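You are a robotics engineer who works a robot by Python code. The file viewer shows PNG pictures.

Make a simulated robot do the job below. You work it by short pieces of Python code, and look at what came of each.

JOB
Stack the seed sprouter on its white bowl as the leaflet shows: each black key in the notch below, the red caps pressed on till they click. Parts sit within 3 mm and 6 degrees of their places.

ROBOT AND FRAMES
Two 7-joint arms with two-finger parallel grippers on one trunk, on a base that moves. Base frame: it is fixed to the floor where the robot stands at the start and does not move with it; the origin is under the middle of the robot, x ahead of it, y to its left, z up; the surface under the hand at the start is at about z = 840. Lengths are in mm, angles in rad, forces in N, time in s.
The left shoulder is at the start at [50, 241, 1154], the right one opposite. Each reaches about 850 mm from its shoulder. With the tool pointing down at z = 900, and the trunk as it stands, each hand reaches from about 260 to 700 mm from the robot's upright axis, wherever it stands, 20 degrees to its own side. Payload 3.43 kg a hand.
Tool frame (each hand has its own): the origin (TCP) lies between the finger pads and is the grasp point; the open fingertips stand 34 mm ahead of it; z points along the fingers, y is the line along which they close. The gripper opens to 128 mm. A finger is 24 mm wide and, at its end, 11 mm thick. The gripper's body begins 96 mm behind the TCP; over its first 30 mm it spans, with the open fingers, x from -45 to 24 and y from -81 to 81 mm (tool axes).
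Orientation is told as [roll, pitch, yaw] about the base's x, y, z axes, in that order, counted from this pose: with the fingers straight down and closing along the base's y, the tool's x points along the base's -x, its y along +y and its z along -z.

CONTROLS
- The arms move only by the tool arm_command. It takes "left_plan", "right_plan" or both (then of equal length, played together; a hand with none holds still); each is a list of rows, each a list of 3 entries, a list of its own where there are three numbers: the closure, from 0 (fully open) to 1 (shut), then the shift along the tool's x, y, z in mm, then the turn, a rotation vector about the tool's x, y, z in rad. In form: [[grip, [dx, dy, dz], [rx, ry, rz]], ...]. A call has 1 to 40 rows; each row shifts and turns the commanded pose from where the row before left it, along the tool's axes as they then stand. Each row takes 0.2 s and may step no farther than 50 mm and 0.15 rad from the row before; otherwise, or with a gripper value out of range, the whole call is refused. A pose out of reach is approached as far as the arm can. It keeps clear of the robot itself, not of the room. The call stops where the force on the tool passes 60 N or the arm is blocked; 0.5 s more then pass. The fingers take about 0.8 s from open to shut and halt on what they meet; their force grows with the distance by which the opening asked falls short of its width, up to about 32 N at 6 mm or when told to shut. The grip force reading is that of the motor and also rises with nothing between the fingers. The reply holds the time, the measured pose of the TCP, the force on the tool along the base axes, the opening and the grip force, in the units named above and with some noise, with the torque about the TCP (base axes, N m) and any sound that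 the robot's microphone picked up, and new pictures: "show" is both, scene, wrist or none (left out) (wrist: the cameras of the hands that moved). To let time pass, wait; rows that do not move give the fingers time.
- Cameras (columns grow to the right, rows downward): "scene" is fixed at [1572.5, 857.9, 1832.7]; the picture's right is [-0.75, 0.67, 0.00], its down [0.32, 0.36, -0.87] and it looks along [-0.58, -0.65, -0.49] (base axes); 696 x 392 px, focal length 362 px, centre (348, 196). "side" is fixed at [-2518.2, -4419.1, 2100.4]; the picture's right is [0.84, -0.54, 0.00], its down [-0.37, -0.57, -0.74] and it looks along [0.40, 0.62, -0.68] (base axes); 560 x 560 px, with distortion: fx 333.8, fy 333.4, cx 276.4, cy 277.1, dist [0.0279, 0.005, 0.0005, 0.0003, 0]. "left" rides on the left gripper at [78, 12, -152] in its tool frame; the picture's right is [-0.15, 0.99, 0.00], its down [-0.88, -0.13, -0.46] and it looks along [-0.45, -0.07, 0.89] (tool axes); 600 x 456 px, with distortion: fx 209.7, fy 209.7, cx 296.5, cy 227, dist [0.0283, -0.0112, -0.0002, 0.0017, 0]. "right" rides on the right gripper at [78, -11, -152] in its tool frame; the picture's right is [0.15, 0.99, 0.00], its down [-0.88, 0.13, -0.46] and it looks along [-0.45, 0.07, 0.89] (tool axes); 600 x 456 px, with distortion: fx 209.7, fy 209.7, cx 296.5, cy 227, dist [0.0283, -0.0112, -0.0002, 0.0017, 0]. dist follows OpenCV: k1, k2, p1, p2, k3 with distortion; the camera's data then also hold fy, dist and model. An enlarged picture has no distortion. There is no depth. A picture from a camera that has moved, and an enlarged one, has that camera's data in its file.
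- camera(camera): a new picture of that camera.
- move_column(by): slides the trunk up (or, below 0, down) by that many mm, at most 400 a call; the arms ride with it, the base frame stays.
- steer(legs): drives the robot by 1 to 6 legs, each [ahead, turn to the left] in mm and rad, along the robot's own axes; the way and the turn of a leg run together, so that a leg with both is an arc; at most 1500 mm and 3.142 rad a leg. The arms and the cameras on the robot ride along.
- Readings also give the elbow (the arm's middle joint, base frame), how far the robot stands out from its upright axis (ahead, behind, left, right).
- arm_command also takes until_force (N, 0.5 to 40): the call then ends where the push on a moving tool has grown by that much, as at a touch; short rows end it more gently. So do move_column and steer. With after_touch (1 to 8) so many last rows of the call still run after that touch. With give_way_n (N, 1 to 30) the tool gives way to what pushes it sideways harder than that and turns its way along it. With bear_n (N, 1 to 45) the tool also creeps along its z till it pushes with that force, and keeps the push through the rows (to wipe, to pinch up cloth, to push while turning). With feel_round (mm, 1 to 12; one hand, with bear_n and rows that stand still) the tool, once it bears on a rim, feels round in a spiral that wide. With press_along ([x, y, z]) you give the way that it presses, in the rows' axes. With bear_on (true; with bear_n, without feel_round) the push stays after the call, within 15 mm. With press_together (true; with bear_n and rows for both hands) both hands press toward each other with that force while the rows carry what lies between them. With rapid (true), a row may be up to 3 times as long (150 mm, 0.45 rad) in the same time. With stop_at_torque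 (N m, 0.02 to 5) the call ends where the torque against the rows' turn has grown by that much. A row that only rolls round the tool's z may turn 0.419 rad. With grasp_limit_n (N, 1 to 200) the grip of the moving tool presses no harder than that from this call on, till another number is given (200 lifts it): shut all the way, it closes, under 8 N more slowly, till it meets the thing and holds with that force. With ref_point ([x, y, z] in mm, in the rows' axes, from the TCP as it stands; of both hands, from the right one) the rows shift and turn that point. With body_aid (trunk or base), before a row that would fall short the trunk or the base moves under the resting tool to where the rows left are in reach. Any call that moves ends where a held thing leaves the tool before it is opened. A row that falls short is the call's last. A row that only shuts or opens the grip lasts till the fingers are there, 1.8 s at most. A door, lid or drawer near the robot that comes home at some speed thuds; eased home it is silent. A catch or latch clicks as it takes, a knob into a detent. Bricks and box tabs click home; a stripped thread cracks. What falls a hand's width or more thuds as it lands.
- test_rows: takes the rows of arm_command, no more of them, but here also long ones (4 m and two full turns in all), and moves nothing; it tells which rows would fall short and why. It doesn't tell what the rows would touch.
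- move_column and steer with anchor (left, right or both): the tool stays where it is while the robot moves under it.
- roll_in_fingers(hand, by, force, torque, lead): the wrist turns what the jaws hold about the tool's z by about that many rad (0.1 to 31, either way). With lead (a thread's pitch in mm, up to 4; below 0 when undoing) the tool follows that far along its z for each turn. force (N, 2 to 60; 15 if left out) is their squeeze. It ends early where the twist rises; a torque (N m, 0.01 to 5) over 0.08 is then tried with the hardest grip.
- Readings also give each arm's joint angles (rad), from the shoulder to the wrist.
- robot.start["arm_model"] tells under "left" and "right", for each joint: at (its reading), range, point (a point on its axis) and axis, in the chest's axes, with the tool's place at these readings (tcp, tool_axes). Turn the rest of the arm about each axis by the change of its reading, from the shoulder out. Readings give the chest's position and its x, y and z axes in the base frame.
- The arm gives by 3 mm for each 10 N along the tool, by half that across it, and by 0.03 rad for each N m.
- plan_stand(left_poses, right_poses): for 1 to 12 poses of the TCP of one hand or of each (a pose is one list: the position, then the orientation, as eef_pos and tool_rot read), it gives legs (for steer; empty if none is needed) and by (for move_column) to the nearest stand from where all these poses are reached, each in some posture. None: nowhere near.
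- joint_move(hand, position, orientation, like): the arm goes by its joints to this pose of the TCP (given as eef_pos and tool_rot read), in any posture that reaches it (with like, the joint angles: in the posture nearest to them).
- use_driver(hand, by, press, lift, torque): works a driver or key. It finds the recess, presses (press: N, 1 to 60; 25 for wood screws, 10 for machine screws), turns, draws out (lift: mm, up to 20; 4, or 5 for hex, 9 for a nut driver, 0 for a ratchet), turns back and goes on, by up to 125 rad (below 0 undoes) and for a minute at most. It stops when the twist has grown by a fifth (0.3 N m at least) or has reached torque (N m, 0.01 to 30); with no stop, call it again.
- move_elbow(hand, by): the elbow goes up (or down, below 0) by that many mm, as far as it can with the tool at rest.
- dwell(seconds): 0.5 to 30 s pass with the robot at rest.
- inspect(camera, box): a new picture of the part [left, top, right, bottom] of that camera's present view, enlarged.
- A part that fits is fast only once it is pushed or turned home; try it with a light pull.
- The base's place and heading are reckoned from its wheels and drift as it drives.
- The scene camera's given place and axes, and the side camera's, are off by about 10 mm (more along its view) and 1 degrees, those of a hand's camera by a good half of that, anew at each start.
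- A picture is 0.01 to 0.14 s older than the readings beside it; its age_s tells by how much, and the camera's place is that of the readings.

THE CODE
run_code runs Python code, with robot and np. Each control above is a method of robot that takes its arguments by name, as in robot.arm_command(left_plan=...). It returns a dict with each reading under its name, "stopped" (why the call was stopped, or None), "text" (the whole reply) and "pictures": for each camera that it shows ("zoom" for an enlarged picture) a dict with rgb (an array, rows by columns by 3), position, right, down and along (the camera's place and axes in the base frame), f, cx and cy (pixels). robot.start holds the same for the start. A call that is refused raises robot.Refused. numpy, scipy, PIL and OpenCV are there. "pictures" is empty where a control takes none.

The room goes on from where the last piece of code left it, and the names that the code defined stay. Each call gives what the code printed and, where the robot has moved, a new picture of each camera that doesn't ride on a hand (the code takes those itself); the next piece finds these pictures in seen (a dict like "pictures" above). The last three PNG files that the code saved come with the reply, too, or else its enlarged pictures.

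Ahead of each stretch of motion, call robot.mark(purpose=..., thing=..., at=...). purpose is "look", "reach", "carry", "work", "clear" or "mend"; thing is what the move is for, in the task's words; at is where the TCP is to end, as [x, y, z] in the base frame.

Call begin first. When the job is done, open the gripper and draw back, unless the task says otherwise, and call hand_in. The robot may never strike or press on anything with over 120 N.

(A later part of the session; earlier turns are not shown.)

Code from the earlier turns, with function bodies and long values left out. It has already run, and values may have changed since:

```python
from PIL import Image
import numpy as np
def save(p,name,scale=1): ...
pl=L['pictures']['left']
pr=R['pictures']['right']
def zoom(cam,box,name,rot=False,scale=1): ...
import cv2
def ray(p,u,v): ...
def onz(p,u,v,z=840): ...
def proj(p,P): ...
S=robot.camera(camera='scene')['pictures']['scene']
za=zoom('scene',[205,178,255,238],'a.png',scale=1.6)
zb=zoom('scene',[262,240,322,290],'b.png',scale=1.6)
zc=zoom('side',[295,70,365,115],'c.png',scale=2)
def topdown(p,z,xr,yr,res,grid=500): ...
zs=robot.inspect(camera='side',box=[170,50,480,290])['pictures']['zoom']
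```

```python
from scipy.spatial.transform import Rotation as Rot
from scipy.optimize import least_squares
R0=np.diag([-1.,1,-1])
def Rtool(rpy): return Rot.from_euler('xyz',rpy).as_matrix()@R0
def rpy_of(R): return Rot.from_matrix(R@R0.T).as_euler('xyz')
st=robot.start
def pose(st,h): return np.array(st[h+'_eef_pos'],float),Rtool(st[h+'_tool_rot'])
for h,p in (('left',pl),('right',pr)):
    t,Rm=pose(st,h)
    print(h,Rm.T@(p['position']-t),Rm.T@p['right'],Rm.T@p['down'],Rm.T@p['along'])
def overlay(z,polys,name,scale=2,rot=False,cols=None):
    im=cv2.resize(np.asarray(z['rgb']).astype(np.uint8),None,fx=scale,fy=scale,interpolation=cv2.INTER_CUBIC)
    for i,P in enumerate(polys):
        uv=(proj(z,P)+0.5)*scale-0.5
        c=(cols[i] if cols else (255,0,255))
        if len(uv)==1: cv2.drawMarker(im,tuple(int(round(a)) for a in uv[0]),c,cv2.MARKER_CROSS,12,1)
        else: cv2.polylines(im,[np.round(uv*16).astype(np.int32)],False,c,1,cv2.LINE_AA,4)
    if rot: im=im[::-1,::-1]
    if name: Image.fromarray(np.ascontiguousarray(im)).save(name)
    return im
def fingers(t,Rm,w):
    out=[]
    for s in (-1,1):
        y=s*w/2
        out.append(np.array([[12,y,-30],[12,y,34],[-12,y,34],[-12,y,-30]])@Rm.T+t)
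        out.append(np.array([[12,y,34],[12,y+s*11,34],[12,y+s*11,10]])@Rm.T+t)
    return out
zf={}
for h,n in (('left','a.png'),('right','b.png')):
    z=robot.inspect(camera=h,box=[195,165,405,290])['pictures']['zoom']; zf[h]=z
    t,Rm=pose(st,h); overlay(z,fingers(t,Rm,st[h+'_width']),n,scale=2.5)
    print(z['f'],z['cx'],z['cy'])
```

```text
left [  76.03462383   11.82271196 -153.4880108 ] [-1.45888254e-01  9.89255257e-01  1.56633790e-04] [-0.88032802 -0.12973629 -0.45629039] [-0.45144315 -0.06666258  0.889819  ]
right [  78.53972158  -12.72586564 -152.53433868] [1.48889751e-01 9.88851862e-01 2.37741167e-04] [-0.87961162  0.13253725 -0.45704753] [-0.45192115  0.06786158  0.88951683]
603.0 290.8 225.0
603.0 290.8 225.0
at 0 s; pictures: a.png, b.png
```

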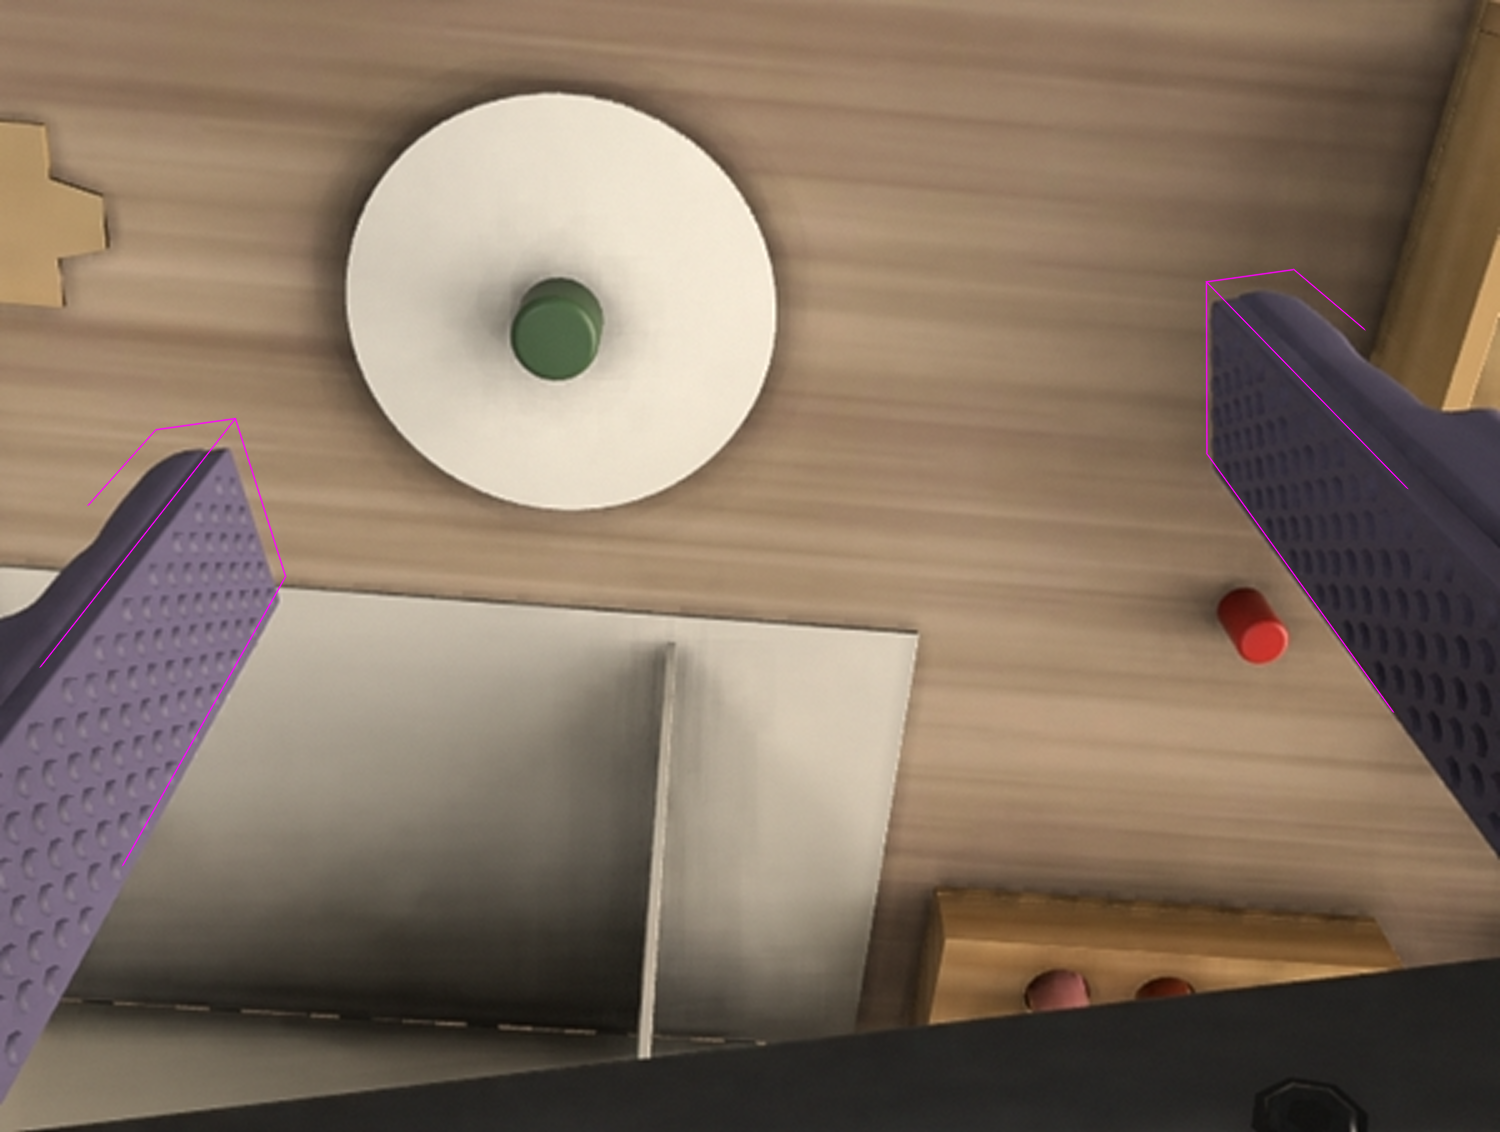

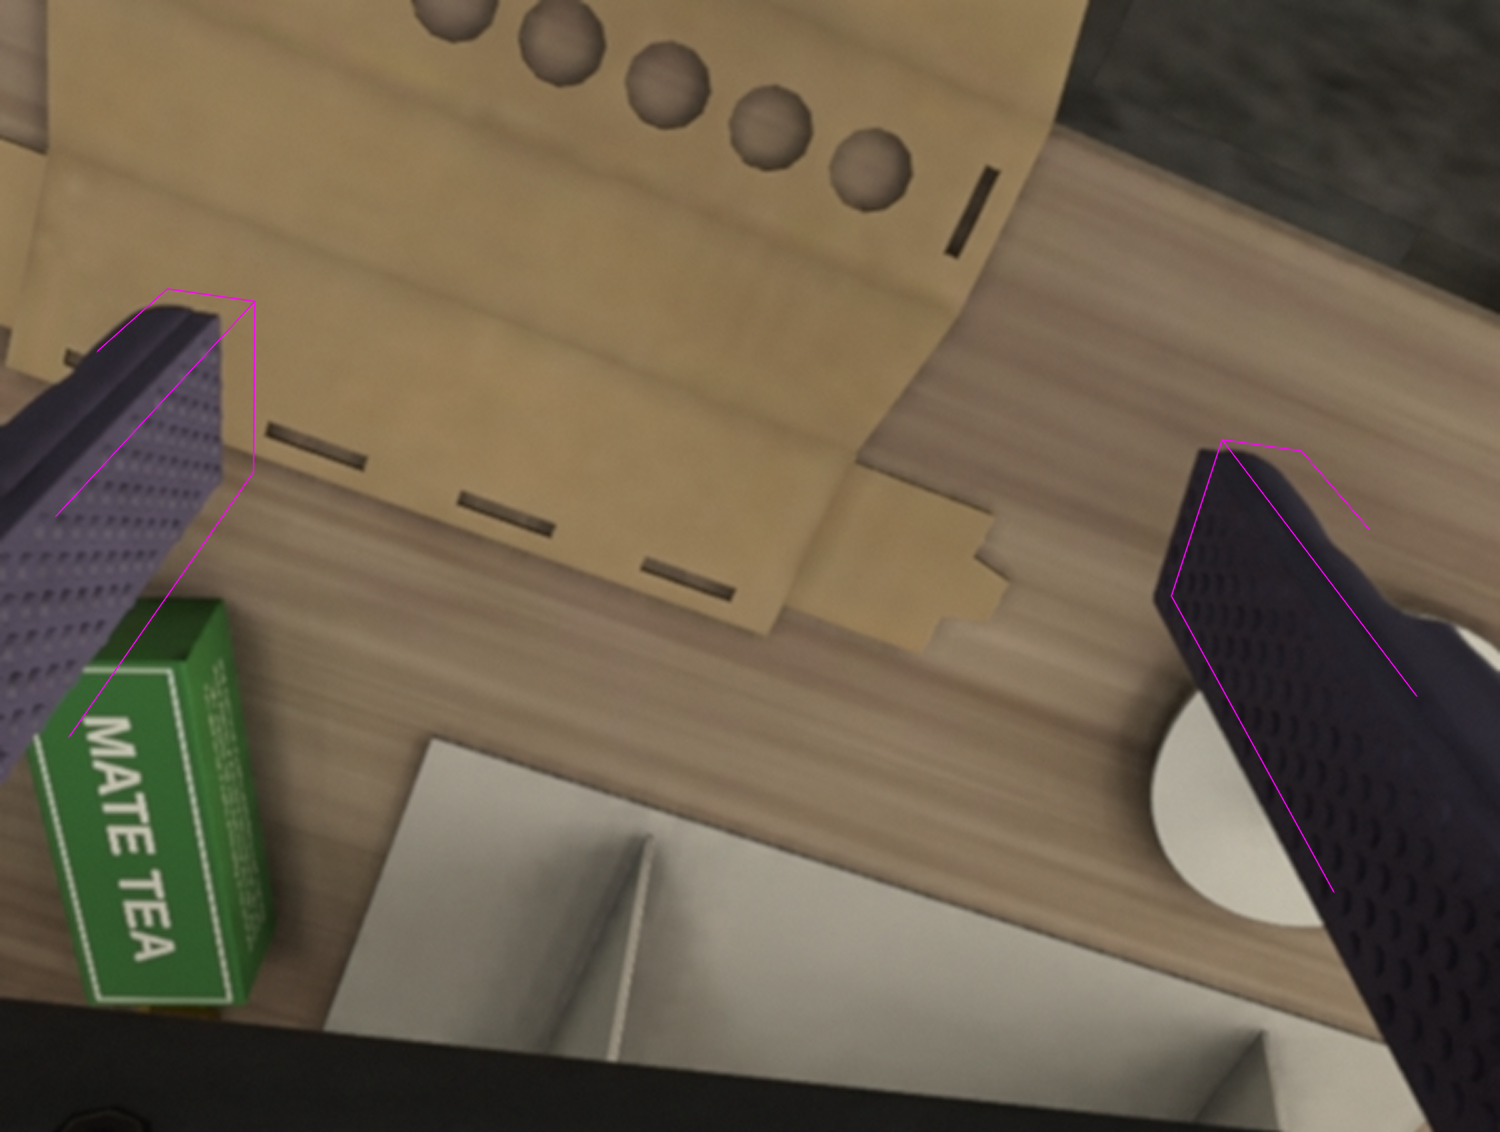

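```python
def grid(z,name,scale=2,step=50):
    im=cv2.resize(np.asarray(z['rgb']).astype(np.uint8),None,fx=scale,fy=scale,interpolation=cv2.INTER_CUBIC)
    Image.fromarray(im).save(name)
zs1=robot.inspect(camera='side',box=[240,35,375,170])['pictures']['zoom']; grid(zs1,'a.png',2.5)
zs2=robot.inspect(camera='scene',box=[170,135,540,345])['pictures']['zoom']; grid(zs2,'b.png',2.5)
zs3=robot.inspect(camera='right',box=[0,0,360,275])['pictures']['zoom']; grid(zs3,'c.png',2.5)
```

```text
at 0 s; pictures: a.png, b.png, c.png
```

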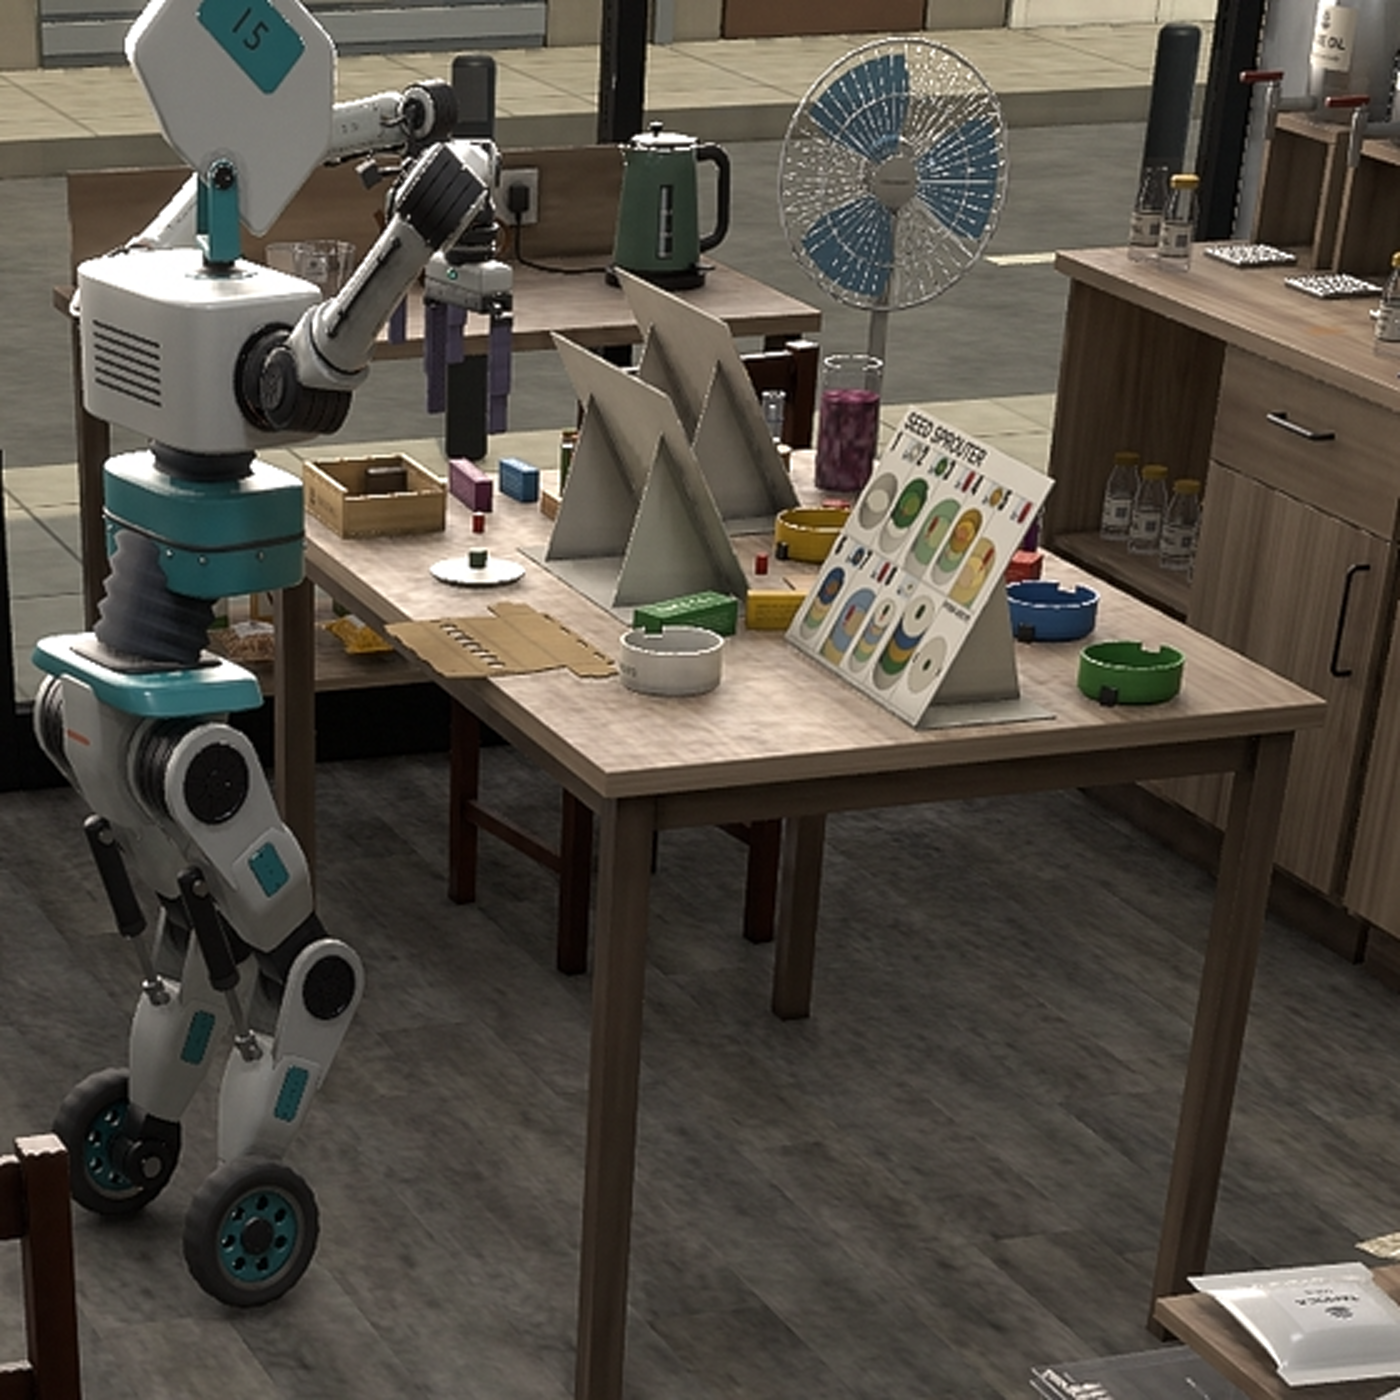

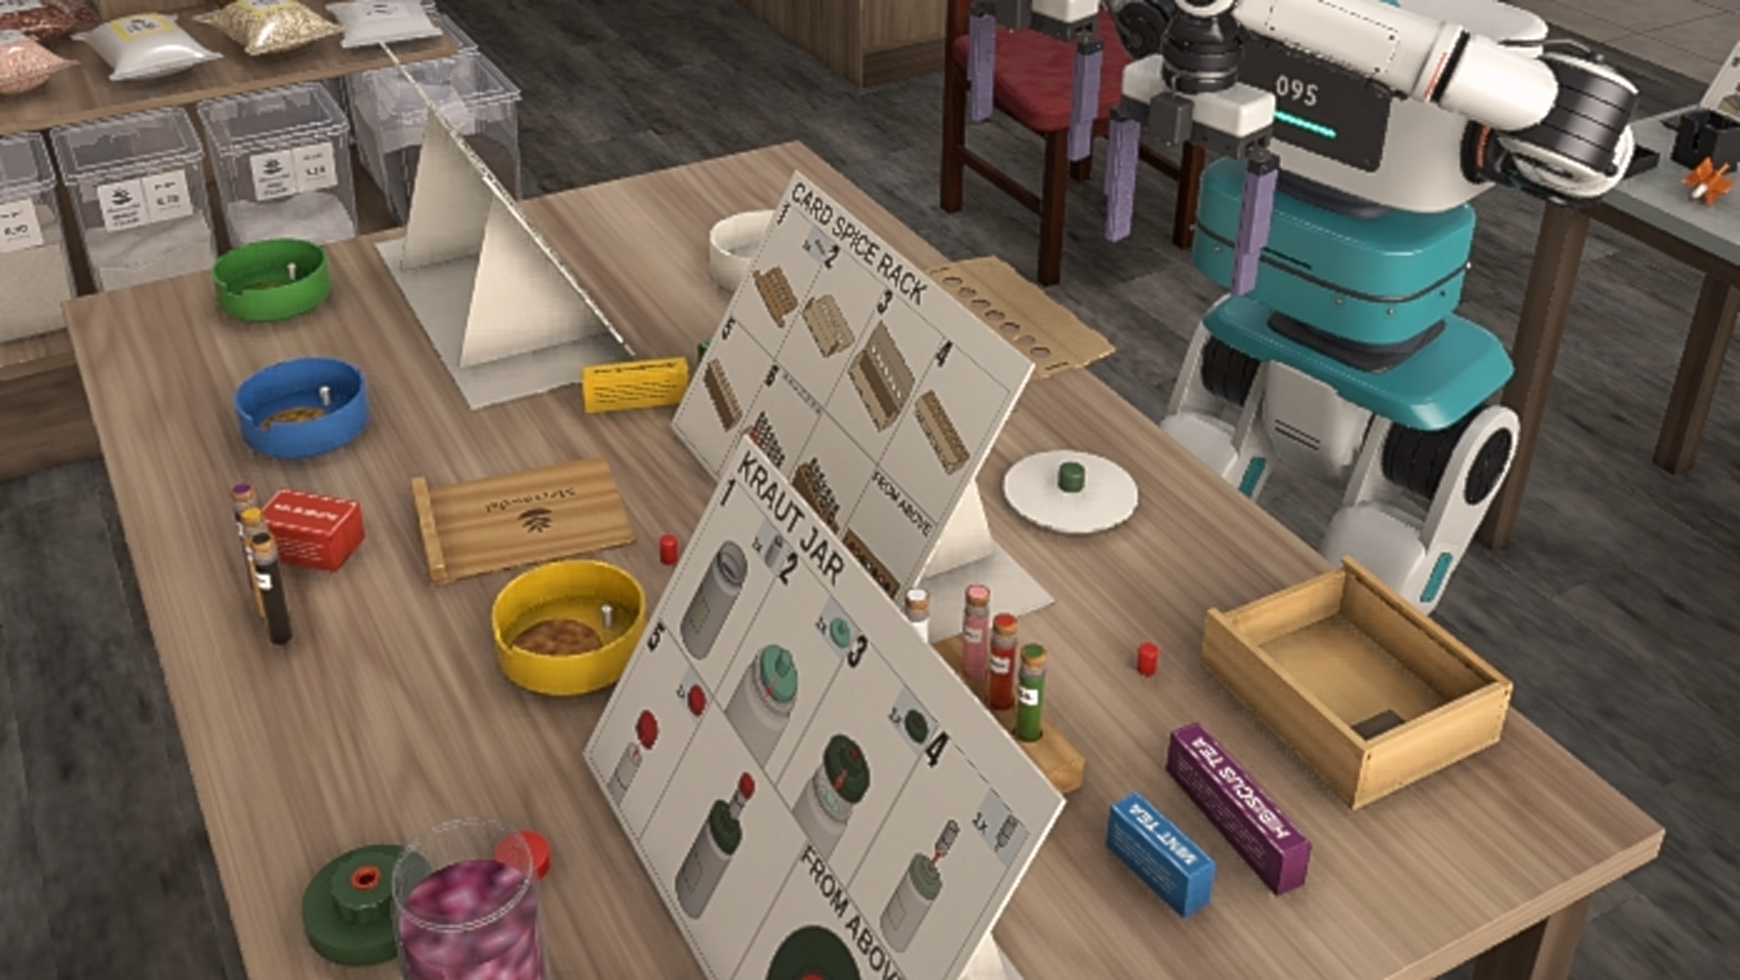

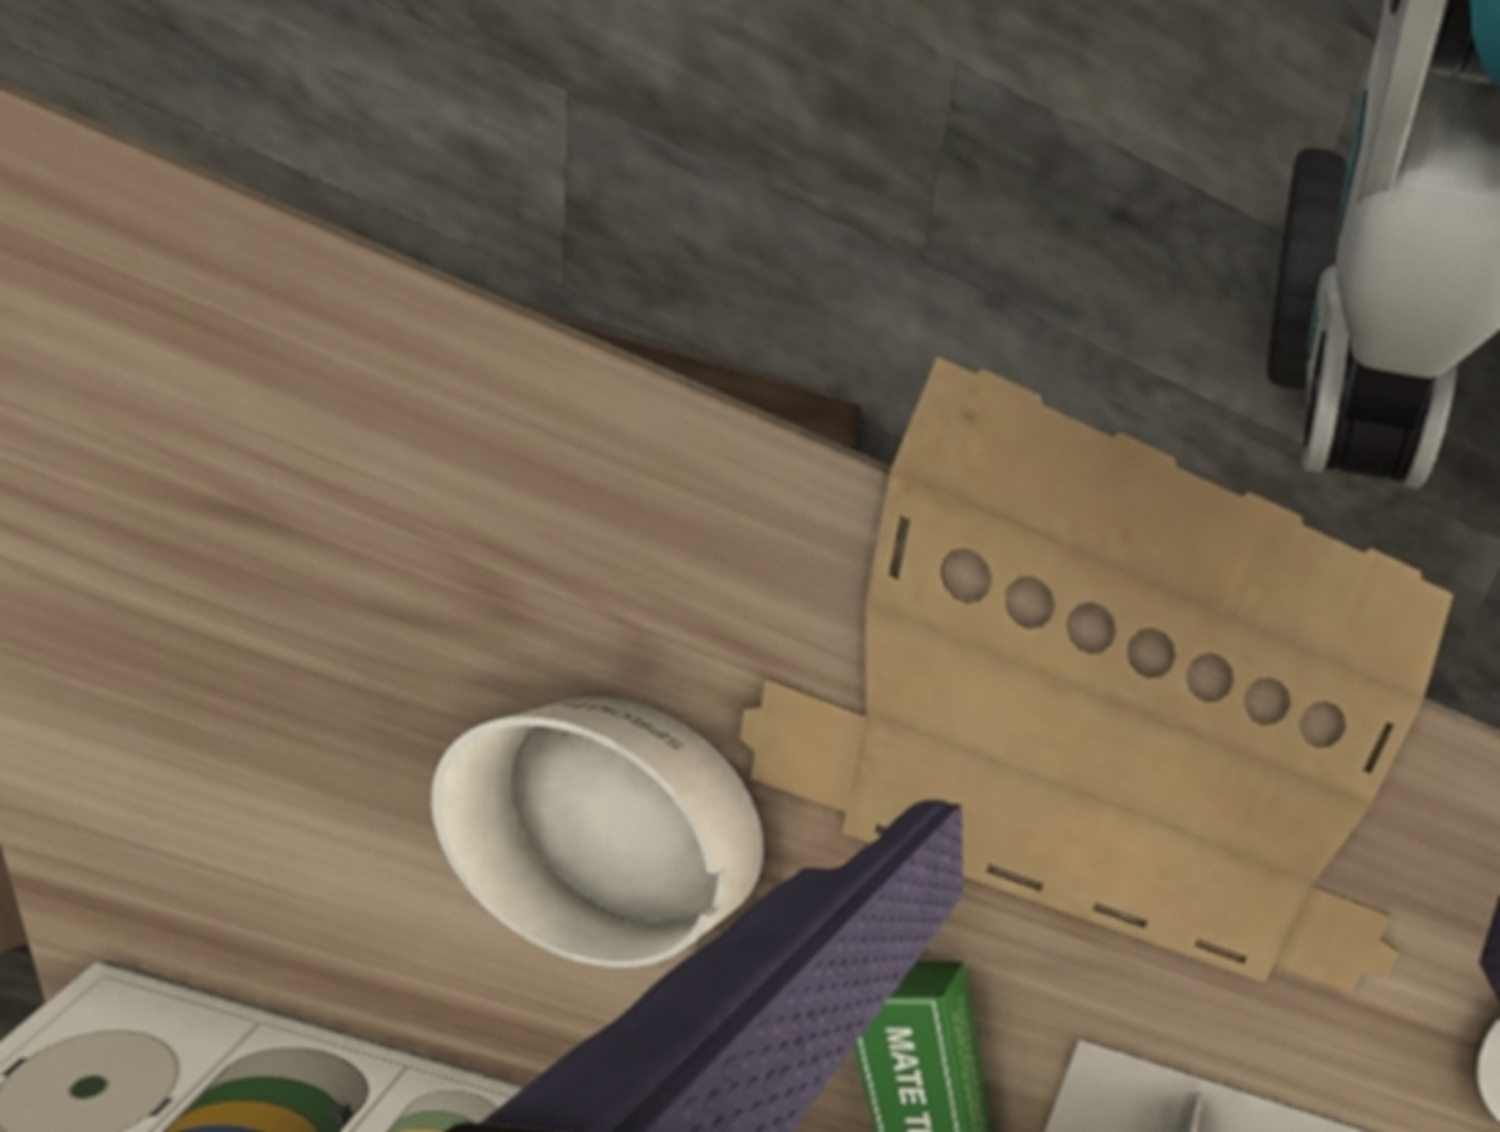

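```python
def px(uv,s): return (np.array(uv,float)+0.5)/s-0.5
obs=[]
def add(cam,p,s,d):
    for k,v in d.items(): obs.append((cam,p,k,px(v,s)))
add('side',zs1,2.5,dict(c2=(608,773),c1=(1326,701),knob=(478,551),cap1=(479,514),cap2=(762,557),sprTL=(909,405),sprTR=(1054,482),sprBR=(917,727),sprbR=(1055,718),spTp=(552,333),spTm=(672,396),krTp=(615,267),krTm=(725,322),spbp=(516,549),cardp=(386,625)))
add('scene',zs2,2.5,dict(c2=(797,141),c1=(63,301),c3=(1665,831),knob=(1071,469),cap1=(1147,649),cap2=(668,540),sprTR=(385,44),sprTL=(485,172),sprbR=(374,243),spTm=(795,170),spTp=(1035,364),spbp=(1054,601),krTm=(742,431),krTp=(1065,797),cardp=(1115,349),cardm=(995,257)))
add('left',zf['left'],2.5,dict(knob=(555,337),cap1=(1264,642),spbp=(918,632)))
add('left',pl,2,dict(c3=(1127,280),cardp=(322,128),cardm=(24,103),spbm=(296,449)))
add('right',zs3,2.5,dict(sprBR=(97,963),cardm=(937,358),cardp=(1452,595),spbm=(1079,1041)))
add('right',pr,2,dict(c3=(1194,552)))
names=sorted({o[2] for o in obs}); cams=['scene','side','left','right']
def adj(p,d):
    q=dict(p); Rd=Rot.from_rotvec(d[3:]).as_matrix()
    q['position']=np.asarray(p['position'])+d[:3]
    for k in('right','down','along'): q[k]=Rd@np.asarray(p[k])
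    return q
def tri(rays):
    A=np.zeros((3,3));b=np.zeros(3)
    for o,d in rays: M=np.eye(3)-np.outer(d,d);A+=M;b+=M@o
    return np.linalg.solve(A,b)
P0=np.array([tri([ray(o[1],*o[3]) for o in obs if o[2]==n]) for n in names])
def res(x):
    D=x[:24].reshape(4,6);P=dict(zip(names,x[24:].reshape(-1,3)));r=[]
    for c,p,k,uv in obs: r+=list((proj(adj(p,D[cams.index(c)]),P[k])[0]-uv)/0.7)
    for i in range(4):
        s=1 if i<2 else 0.4
        r+=list(D[i,:3]/(10*s))+list(D[i,3:]/(0.015*s))
    r+=[(P['c1'][2]-P['c2'][2])/.5,(P['c3'][2]-P['c2'][2])/.5,(P['cap1'][2]-P['cap2'][2])/.5,(P['spbp'][2]-P['c2'][2]-2)/1,(P['spbm'][2]-P['c2'][2]-2)/1,(P['c2'][2]-840)/5]
    a=P['c1']-P['c2'];b=P['c3']-P['c2'];r.append(a@b/np.linalg.norm(a)/np.linalg.norm(b)/0.002)
    return np.array(r)
sol=least_squares(res,np.r_[np.zeros(24),P0.ravel()],loss='soft_l1',x_scale='jac')
Dc=dict(zip(cams,sol.x[:24].reshape(4,6)));PT=dict(zip(names,sol.x[24:].reshape(-1,3)))
np.set_printoptions(precision=3,suppress=True,linewidth=160)
print(Dc); print(np.abs(sol.fun).max(), np.sqrt(np.mean(sol.fun**2)))
O=PT['c2'][:2]; eu=(PT['c3']-PT['c2'])[:2]; eu/=np.linalg.norm(eu); ev=np.array([eu[1],-eu[0]])
def vu(P): P=np.asarray(P,float); return np.r_[(P[:2]-O)@ev,(P[:2]-O)@eu,P[2:]]
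def xy(v,u): return O+v*ev+u*eu
TH=np.arctan2(ev[1],ev[0]); print('table angle',np.degrees(TH))
for n in names: print(n,PT[n].round(),vu(PT[n]).round())
print('robot',vu([0,0]))
```

```text
{'scene': array([-6.732,  6.737, -6.715,  0.002,  0.004, -0.008]), 'side': array([-0.593, -1.392, -0.895,  0.001, -0.008,  0.004]), 'left': array([-0.422, -2.28 ,  0.342,  0.005,  0.003, -0.004]), 'right': array([ 1.504,  1.383,  1.506,  0.004, -0.002, -0.002])}
1.2256799957081708 0.41868730845403573
table angle -13.761763593620254
c1 [ 1077. -1031.   839.] [975.   0. 839.]
c2 [ 130. -799.  839.] [  0.   0. 839.]
c3 [474. 606. 839.] [   0. 1447.  839.]
cap1 [629. 228. 862.] [ 241. 1116.  862.]
cap2 [ 840. -164.  862.] [539. 786. 862.]
cardm [ 182. -371.  843.] [-51. 429. 843.]
cardp [ 241. -128.  842.] [-52. 679. 842.]
knob [488.  20. 873.] [154. 881. 873.]
krTm [ 901.   27. 1106.] [ 552.  986. 1106.]
krTp [ 999.  435. 1105.] [ 550. 1406. 1105.]
spTm [ 566. -300. 1105.] [ 305.  589. 1105.]
spTp [ 660.  107. 1103.] [ 299. 1007. 1103.]
spbm [ 525. -291.  841.] [263. 588. 841.]
spbp [620. 117. 841.] [ 259. 1007.  841.]
sprBR [ 551. -862.  844.] [424.  40. 844.]
sprTL [ 799. -500. 1105.] [ 579.  450. 1105.]
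sprTR [ 694. -896. 1102.] [ 572.   41. 1102.]
sprbR [ 733. -913.  841.] [613.  33. 841.]
robot [-316.014  745.616]
at 0 s; pictures: none, as the robot has not moved
```

```python
def circ(c,r,n=72,a0=0,a1=2*np.pi,Rm=None):
    a=np.linspace(a0,a1,n); P=np.c_[r*np.cos(a),r*np.sin(a),0*a]
    if Rm is not None: P=P@Rm.T
    return P+np.asarray(c,float)
def fitcirc(p,pts,s,z,r=None):
    P=np.array([onz(p,*px(q,s),z) for q in pts])[:,:2]
    f=lambda x: np.linalg.norm(P-x[:2],axis=1)-(x[2] if r is None else r)
    so=least_squares(f,np.r_[P.mean(0),65]); return so.x,f(so.x)
za_=adj(za,Dc['scene']);zb_=adj(zb,Dc['scene']);zc_=adj(zc,Dc['side']);zs3_=adj(zs3,Dc['right'])
ZT=839
# peg tops / notch by triangulation
def T(*a): return tri([ray(p,*px(uv,s)) for p,uv,s in a])
print('green notch corners',T((za_,(424,190),1.6),(zc_,(918,641),2)),T((za_,(461,200),1.6),(zc_,(884,636),2)))
print('blue notch corners',T((za_,(479,486),1.6),(zc_,(784,547),2)),T((za_,(522,500),1.6),(zc_,(756,543),2)))
for H in (885,888):
  for n,p,pts,nc,peg in (('green',za_,[(389,165),(540,85),(648,125),(510,197),(430,113),(620,163)],[(424,190),(461,200)],(569,145)),('blue',za_,[(440,452),(620,350),(733,405),(570,495),(500,385),(690,462)],[(479,486),(522,500)],(642,422)),('yellow',zb_,[(331,340),(560,187),(742,305),(520,460),(400,230),(690,395)],[(346,377),(384,420)],(638,317))):
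    c,r=fitcirc(p,pts,1.6,H); N=np.array([onz(p,*px(q,1.6),H)[:2] for q in nc]); d=N.mean(0)-c[:2]
    g=onz(p,*px(peg,1.6),868)[:2]-c[:2]
    print(H,n,c.round(1),vu(c[:2]).round(),r.round(1),'notch dir',np.degrees(np.arctan2(d[1],d[0])).round(1),'w',np.linalg.norm(N[0]-N[1]).round(1),'peg',np.linalg.norm(g).round(1),np.degrees(np.arctan2(g[1],g[0])).round())
for H in (888,892,896):
  c,r=fitcirc(zs3_,[(431,800),(500,714),(620,968),(500,918),(700,937),(640,755),(700,815)],2.5,H); N=np.array([onz(zs3_,*px(q,2.5),H)[:2] for q in [(707,872),(701,913)]]); d=N.mean(0)-c[:2]
  print('bowl',H,c.round(1),vu(c[:2]).round(),r.round(1),np.degrees(np.arctan2(d[1],d[0])))
zl=adj(zf['left'],Dc['left'])
print('lid',fitcirc(zl,[(346,290),(556,93),(777,315),(568,510),(410,148),(712,455)],2.5,850))
zq=robot.inspect(camera='scene',box=[285,335,330,375])['pictures']['zoom']; grid(zq,'a.png',1.6)
zbw=robot.inspect(camera='right',box=[80,150,190,245])['pictures']['zoom']; grid(zbw,'b.png',2)
```

```text
green notch corners [ 946.713 -858.157  882.805] [ 936.646 -831.399  883.273]
blue notch corners [1047.747 -577.987  884.015] [1038.003 -553.982  883.799]
885 green [ 886.6 -867.9   63.7] [752. 114.] [ 1.5 -1.   1.2 -1.6 -0.3  0.2] notch dir 27.5 w 24.3 peg 30.7 -163.0
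885 blue [ 985.9 -590.7   62.9] [782. 406.] [ 3.4  0.6  0.7 -2.3 -2.8  0.5] notch dir 25.7 w 25.0 peg 30.3 -160.0
885 yellow [ 977.8 -120.1   65.3] [662. 862.] [-1.4  0.3 -0.2  1.5  0.8 -0.8] notch dir -2.9 w 25.0 peg 35.4 173.0
888 green [ 888.7 -862.4   63.5] [752. 119.] [ 1.5 -1.   1.2 -1.6 -0.3  0.2] notch dir 27.5 w 24.2 peg 34.6 -156.0
888 blue [ 987.8 -586.1   62.7] [783. 411.] [ 3.4  0.6  0.7 -2.3 -2.8  0.5] notch dir 25.7 w 25.0 peg 33.8 -154.0
888 yellow [ 979.6 -116.9   65.1] [663. 865.] [-1.4  0.3 -0.2  1.5  0.8 -0.8] notch dir -2.9 w 24.9 peg 37.0 178.0
bowl 888 [ 414.4 -534.2   66.2] [214. 325.] [ 0.2  0.6  0.5 -0.6 -0.2 -1.1  0.7] 75.13862146436011
bowl 892 [ 412.4 -531.1   65.6] [211. 328.] [ 0.2  0.6  0.5 -0.6 -0.2 -1.1  0.6] 75.13862146446006
bowl 896 [ 410.4 -528.    64.9] [208. 330.] [ 0.2  0.6  0.5 -0.6 -0.2 -1.1  0.6] 75.1386214642292
lid (array([488.83 ,  19.523,  65.072]), array([ 0.059,  0.167,  0.183,  0.268, -0.262, -0.414]))
at 0 s; pictures: a.png, b.png
```

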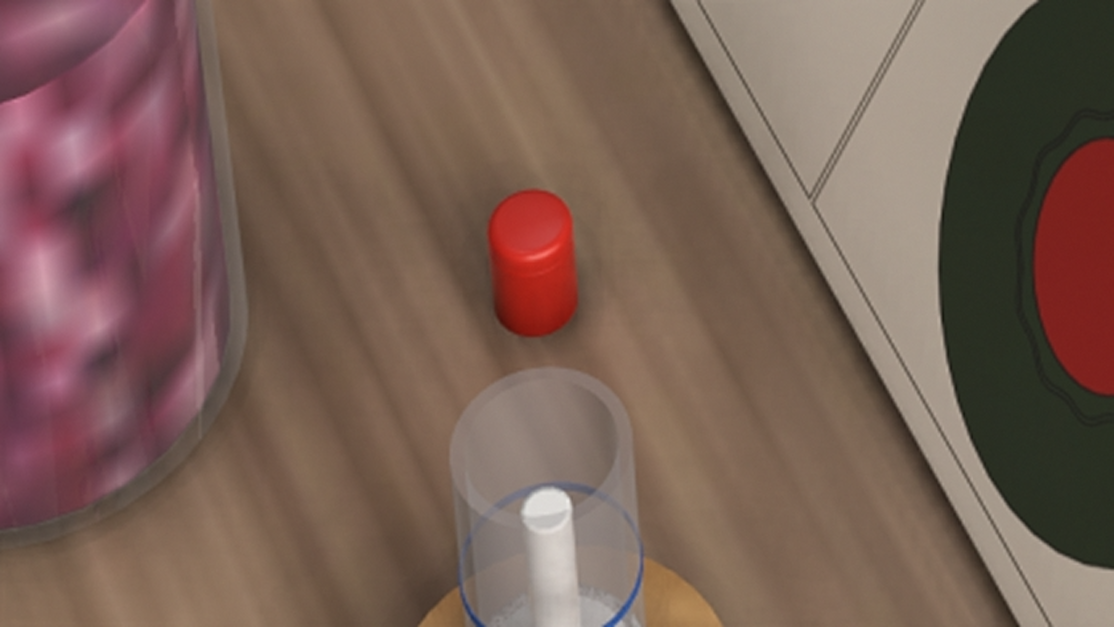

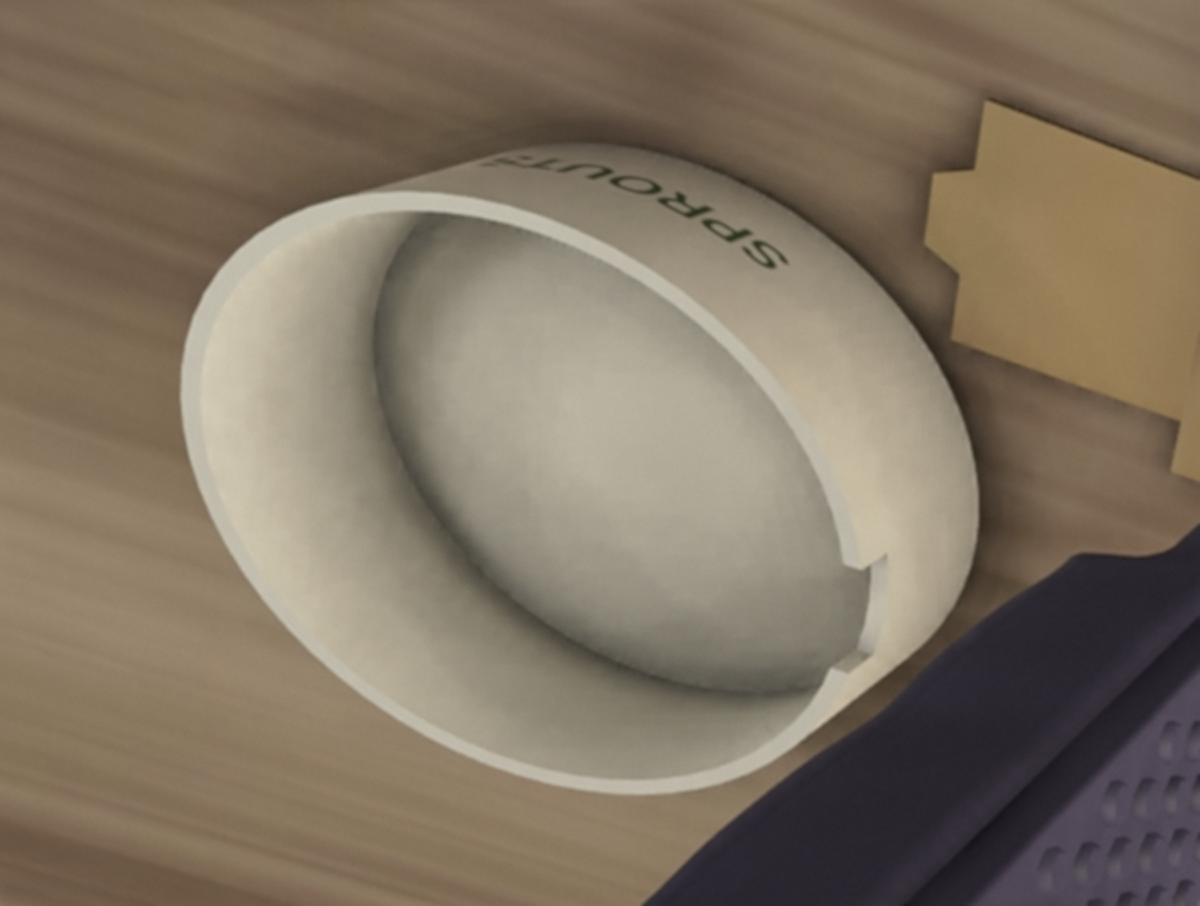

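```python
ps=[robot.camera(camera='left')['pictures']['left'] for i in range(6)]
print(np.array([p['position'] for p in ps])); print(np.array([p['along'] for p in ps])*1000)
AM=robot.start['arm_model']
def fk(h,q):
    m=AM[h]; Rm=np.eye(3); t=np.zeros(3); pts=[]
    for i in range(7):
        p=np.array(m['point'][i]); a=np.array(m['axis'][i]); pts.append(Rm@p+t)
        Ri=Rot.from_rotvec(a/np.linalg.norm(a)*(q[i]-m['at'][i])).as_matrix()
        t=t+Rm@(p-Ri@p); Rm=Rm@Ri
    return Rm@np.array(m['tcp'])+t, Rm@np.array(m['tool_axes']).T, np.array(pts)
def ik(h,P,Rm,q0,w=0.02):
    rg=np.array(AM[h]['range'])
    def f(q):
        t,R_,_=fk(h,q); return np.r_[(t-P)/10,Rot.from_matrix(R_@Rm.T).as_rotvec()*30,w*(q-q0)]
    s=least_squares(f,np.clip(q0,rg[:,0]+.03,rg[:,1]-.03),bounds=(rg[:,0]+.02,rg[:,1]-.02))
    return s.x,np.linalg.norm(s.fun[:6])
def Ryaw(a): return Rtool([0,0,a])
for h in('left','right'):
    s=1 if h=='left' else -1
    for P in ([500,0,-150],[550,s*200,-270],[350,s*450,-270],[300,s*200,0]):
        q,e=ik(h,np.array(P,float),Ryaw(s*1.0),np.array(AM[h]['at'])+np.r_[np.zeros(6),1.0])
        print(h,P,q,round(e,2),'elbow',fk(h,q)[2][3].round())
print('cap3',vu(onz(adj(zq,Dc['scene']),*px((531,222),1.6),862)), onz(adj(zq,Dc['scene']),*px((531,222),1.6),862))
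def rows_to(t0,R0_,t1,R1,g,n=1):
    return [[g,(R0_.T@(t1-t0)).tolist(),Rot.from_matrix(R0_.T@R1).as_rotvec().tolist()]]
t,Rm=pose(st,'left')
print(robot.test_rows(left_plan=rows_to(t,Rm,np.array([629,228,1000.]),Ryaw(0),0.7)+[[0.7,[0,0,120],[0,0,0]]])['text'])
```

```text
[[ 357.5   90.9 1291.9]
 [ 357.5   90.9 1291.9]
 [ 357.5   90.9 1291.9]
 [ 357.5   90.9 1291.9]
 [ 357.5   90.9 1291.9]
 [ 357.5   90.9 1291.9]]
[[ 452.4  -67.1 -889.3]
 [ 452.4  -67.1 -889.3]
 [ 452.4  -67.1 -889.3]
 [ 452.4  -67.1 -889.3]
 [ 452.4  -67.1 -889.3]
 [ 452.4  -67.1 -889.3]]
left [500, 0, -150] [ 1.837  0.126 -1.689  1.253 -1.294  1.575 -1.03 ] 0.0 elbow [350. 260.  79.]
left [550, 200, -270] [ 1.651  0.561 -1.813  1.341 -1.458  1.392 -1.38 ] 0.0 elbow [322. 390.  17.]
left [350, 450, -270] [ 1.755  1.575 -1.867  1.985 -1.617  1.468 -1.729] 0.0 elbow [ 69. 551.  -2.]
left [300, 200, 0] [ 2.216  0.886 -1.439  2.069 -0.88   1.892 -0.814] 0.0 elbow [217. 469. 129.]
right [500, 0, -150] [-1.132  2.546  1.302  1.82  -1.24   1.238 -0.98 ] 11.79 elbow [ 294. -399.  109.]
right [550, -200, -270] [-1.132  2.546  0.835  1.563 -1.173  1.049 -1.399] 4.2 elbow [ 295. -403.  100.]
right [350, -450, -270] [-0.243  1.97  -0.149  1.985 -1.343  1.057 -1.768] 0.0 elbow [  98. -528.  109.]
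right [300, -200, 0] [-0.178  2.438  0.799  2.069 -0.608  1.505 -1.229] 0.0 elbow [ 107. -431.  239.]
cap3 [ 752.575 1235.272  862.   ] [1154.395  221.398  862.   ]
every row is in reach
at 0 s; pictures: scene, side
```

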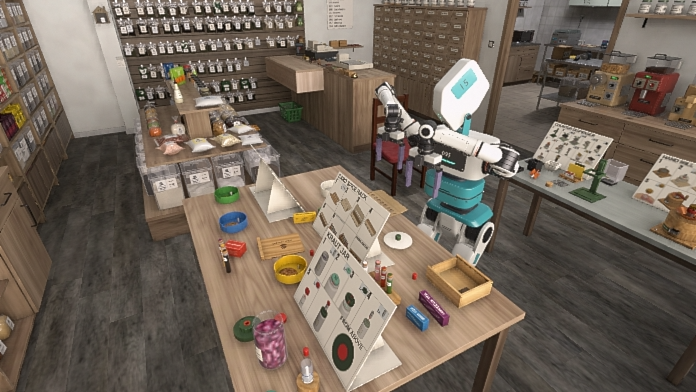

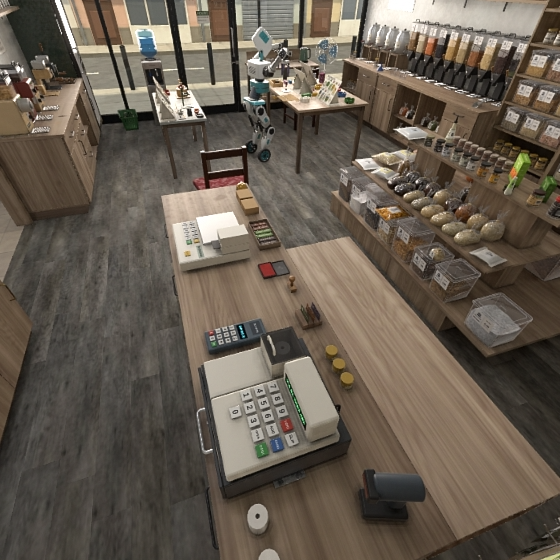

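```python
zs1_=adj(zs1,Dc['side']); zs2_=adj(zs2,Dc['scene']); zs_=adj(zs,Dc['side']); S_=adj(S,Dc['scene']); pl_=adj(pl,Dc['left']); pr_=adj(pr,Dc['right'])
def ony(p,uv,s,y):
    o,d=ray(p,*px(uv,s)); return o+d*(y-o[1])/d[1]
print('knee',T((zs1_,(364,975),2.5),(zs3_,(1315,470),2.5)))
print('pelvis plate FR',T((zs1_,(260,688),2.5),(zs2_,(1208,322),2.5)))
print('teal FR',T((zs1_,(302,545),2.5),(zs2_,(1196,232),2.5)))
print('wheel hub',ony(zs1_,(257,1236),2.5,-190), 'wheel bottom',onz(zs1_,*px((248,1305),2.5),0))
print('chest rear',ony(zs1_,(80,290),2.5,100),ony(zs1_,(175,300),2.5,-150))
print('table legs',vu(onz(zs_,*px((463,568),2),0)),vu(onz(zs1_,*px((1165,1340),2.5),0)),vu(onz(zs1_,*px((795,1020),2.5),0)))
print('island corners',vu(onz(zs_,*px((583,695),2),0)),vu(onz(S_,150,240,0)))
print('island shelf corner',vu(T((zs_,(660,527),2),(zs2_,(460,42),2.5))))
print('cabinet floor',vu(onz(zs_,*px((730,410),2),0)),vu(onz(zs_,*px((850,480),2),0)),vu(onz(S_,0,358,0)),vu(onz(S_,42,290,0)))
print('cabinet top edge z900',vu(onz(zs_,*px((625,160),2),900)),vu(onz(zs_,*px((1100,355),2),900)))
print('red chair legs',vu(onz(zs2_,*px((950,212),2.5),0)),vu(onz(zs2_,*px((1050,282),2.5),0)),vu(onz(zs2_,*px((1188,247),2.5),0)))
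print('2nd table legs',vu(onz(zs2_,*px((1490,548),2.5),0)),vu(onz(zs_,*px((93,451),2),0)))
print('chair at left end',vu(onz(zs1_,*px((462,903),2.5),0)),vu(onz(zs1_,*px((572,974),2.5),0)),vu(onz(zs1_,*px((760,941),2.5),0)))
rng=np.random.default_rng(0)
def allik(h,P,Rm,n=30):
    rg=np.array(AM[h]['range']); out=[]
    for i in range(n):
        q,e=ik(h,P,Rm,rng.uniform(rg[:,0],rg[:,1]),w=0.002)
        if e<0.3: out.append(q)
    return out
for q in sorted(allik('right',np.array([500,0,-150.]),Ryaw(0)),key=lambda q:q[0]): print(q,fk('right',q)[2][3].round())
```

```text
knee [ 179.471 -172.704  416.962]
pelvis plate FR [  40.694 -141.02   795.111]
teal FR [ 117.584 -122.255  950.886]
wheel hub [  -9.987 -190.      93.197] wheel bottom [ -32.913 -199.625    0.   ]
chest rear [ -72.904  100.    1218.273] [ -78.235 -150.    1245.293]
table legs [41.046 33.62   0.   ] [909.142  24.573   0.   ] [ 927.671 1367.624    0.   ]
island corners [  70.028 -985.579    0.   ] [ 1278.655 -1040.156     0.   ]
island shelf corner [  158.589 -1147.332   630.061]
cabinet floor [1979.419 1296.004    0.   ] [2018.854  328.475    0.   ] [2096.937 -183.32     0.   ] [1980.11  -740.294    0.   ]
cabinet top edge z900 [1831.937 2426.072  900.   ] [1799.07  -950.199  900.   ]
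red chair legs [ -984.184 -1122.776     0.   ] [-997.63  -720.038    0.   ] [-1377.628  -708.635     0.   ]
2nd table legs [-1127.016   433.684     0.   ] [-1144.078  1716.991     0.   ]
chair at left end [ 591.97  2105.838    0.   ] [ 647.958 1694.622    0.   ] [1029.317 1751.023    0.   ]
[ 1.443  0.049 -1.073  1.252  1.274 -1.987  1.107] [ 359. -239.  -30.]
[ 1.443  0.049 -1.073  1.252  1.274 -1.987  1.107] [ 359. -239.  -30.]
[ 1.443  0.049 -1.073  1.252  1.274 -1.987  1.107] [ 359. -239.  -30.]
[ 1.443  0.049 -1.073  1.252  1.274 -1.987  1.107] [ 359. -239.  -30.]
[ 1.47   0.063 -1.118  1.252  1.32  -1.957  1.116] [ 360. -243.  -22.]
[ 1.611  0.114 -1.341  1.253 -1.607  1.806 -2.002] [ 360. -257.   17.]
[ 1.78   0.13  -1.603  1.253 -1.372  1.631 -2.016] [ 353. -261.   64.]
[ 1.856  0.123 -1.72   1.253 -1.267  1.556 -2.036] [ 348. -260.   85.]
[ 2.217 -0.051 -2.315  1.252  2.493 -1.216  0.865] [ 305. -210.  175.]
at 0 s; pictures: none, as the robot has not moved
```

```python
def zm(cam,c,half=(50,38)):
    u,v=c; u=min(max(u,half[0]),600-half[0]); v=min(max(v,half[1]),456-half[1])
    return robot.inspect(camera=cam,box=[int(u-half[0]),int(v-half[1]),int(u+half[0]),int(v+half[1])])['pictures']['zoom']
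FT={}
ims=[]
for h,cs in (('left',[(220,232),(380,212)]),('right',[(215,212),(372,232)])):
    row=[]
    for i,c in enumerate(cs):
        z=zm(h,c); FT[h,i]=z; print(z['f'],z['rgb'].shape)
        im=np.asarray(z['rgb']).astype(np.float32)/255
        im=(im**0.6*255).astype(np.uint8)[78:378,150:450]
        row.append(cv2.resize(im,None,fx=2.5,fy=2.5,interpolation=cv2.INTER_CUBIC))
    Image.fromarray(np.hstack(row)).save(h+'.png')
```

```text
1252.3 (453, 600, 3)
1253.7 (453, 600, 3)
1253.7 (453, 600, 3)
1252.3 (453, 600, 3)
at 0 s; pictures: left.png, right.png
```

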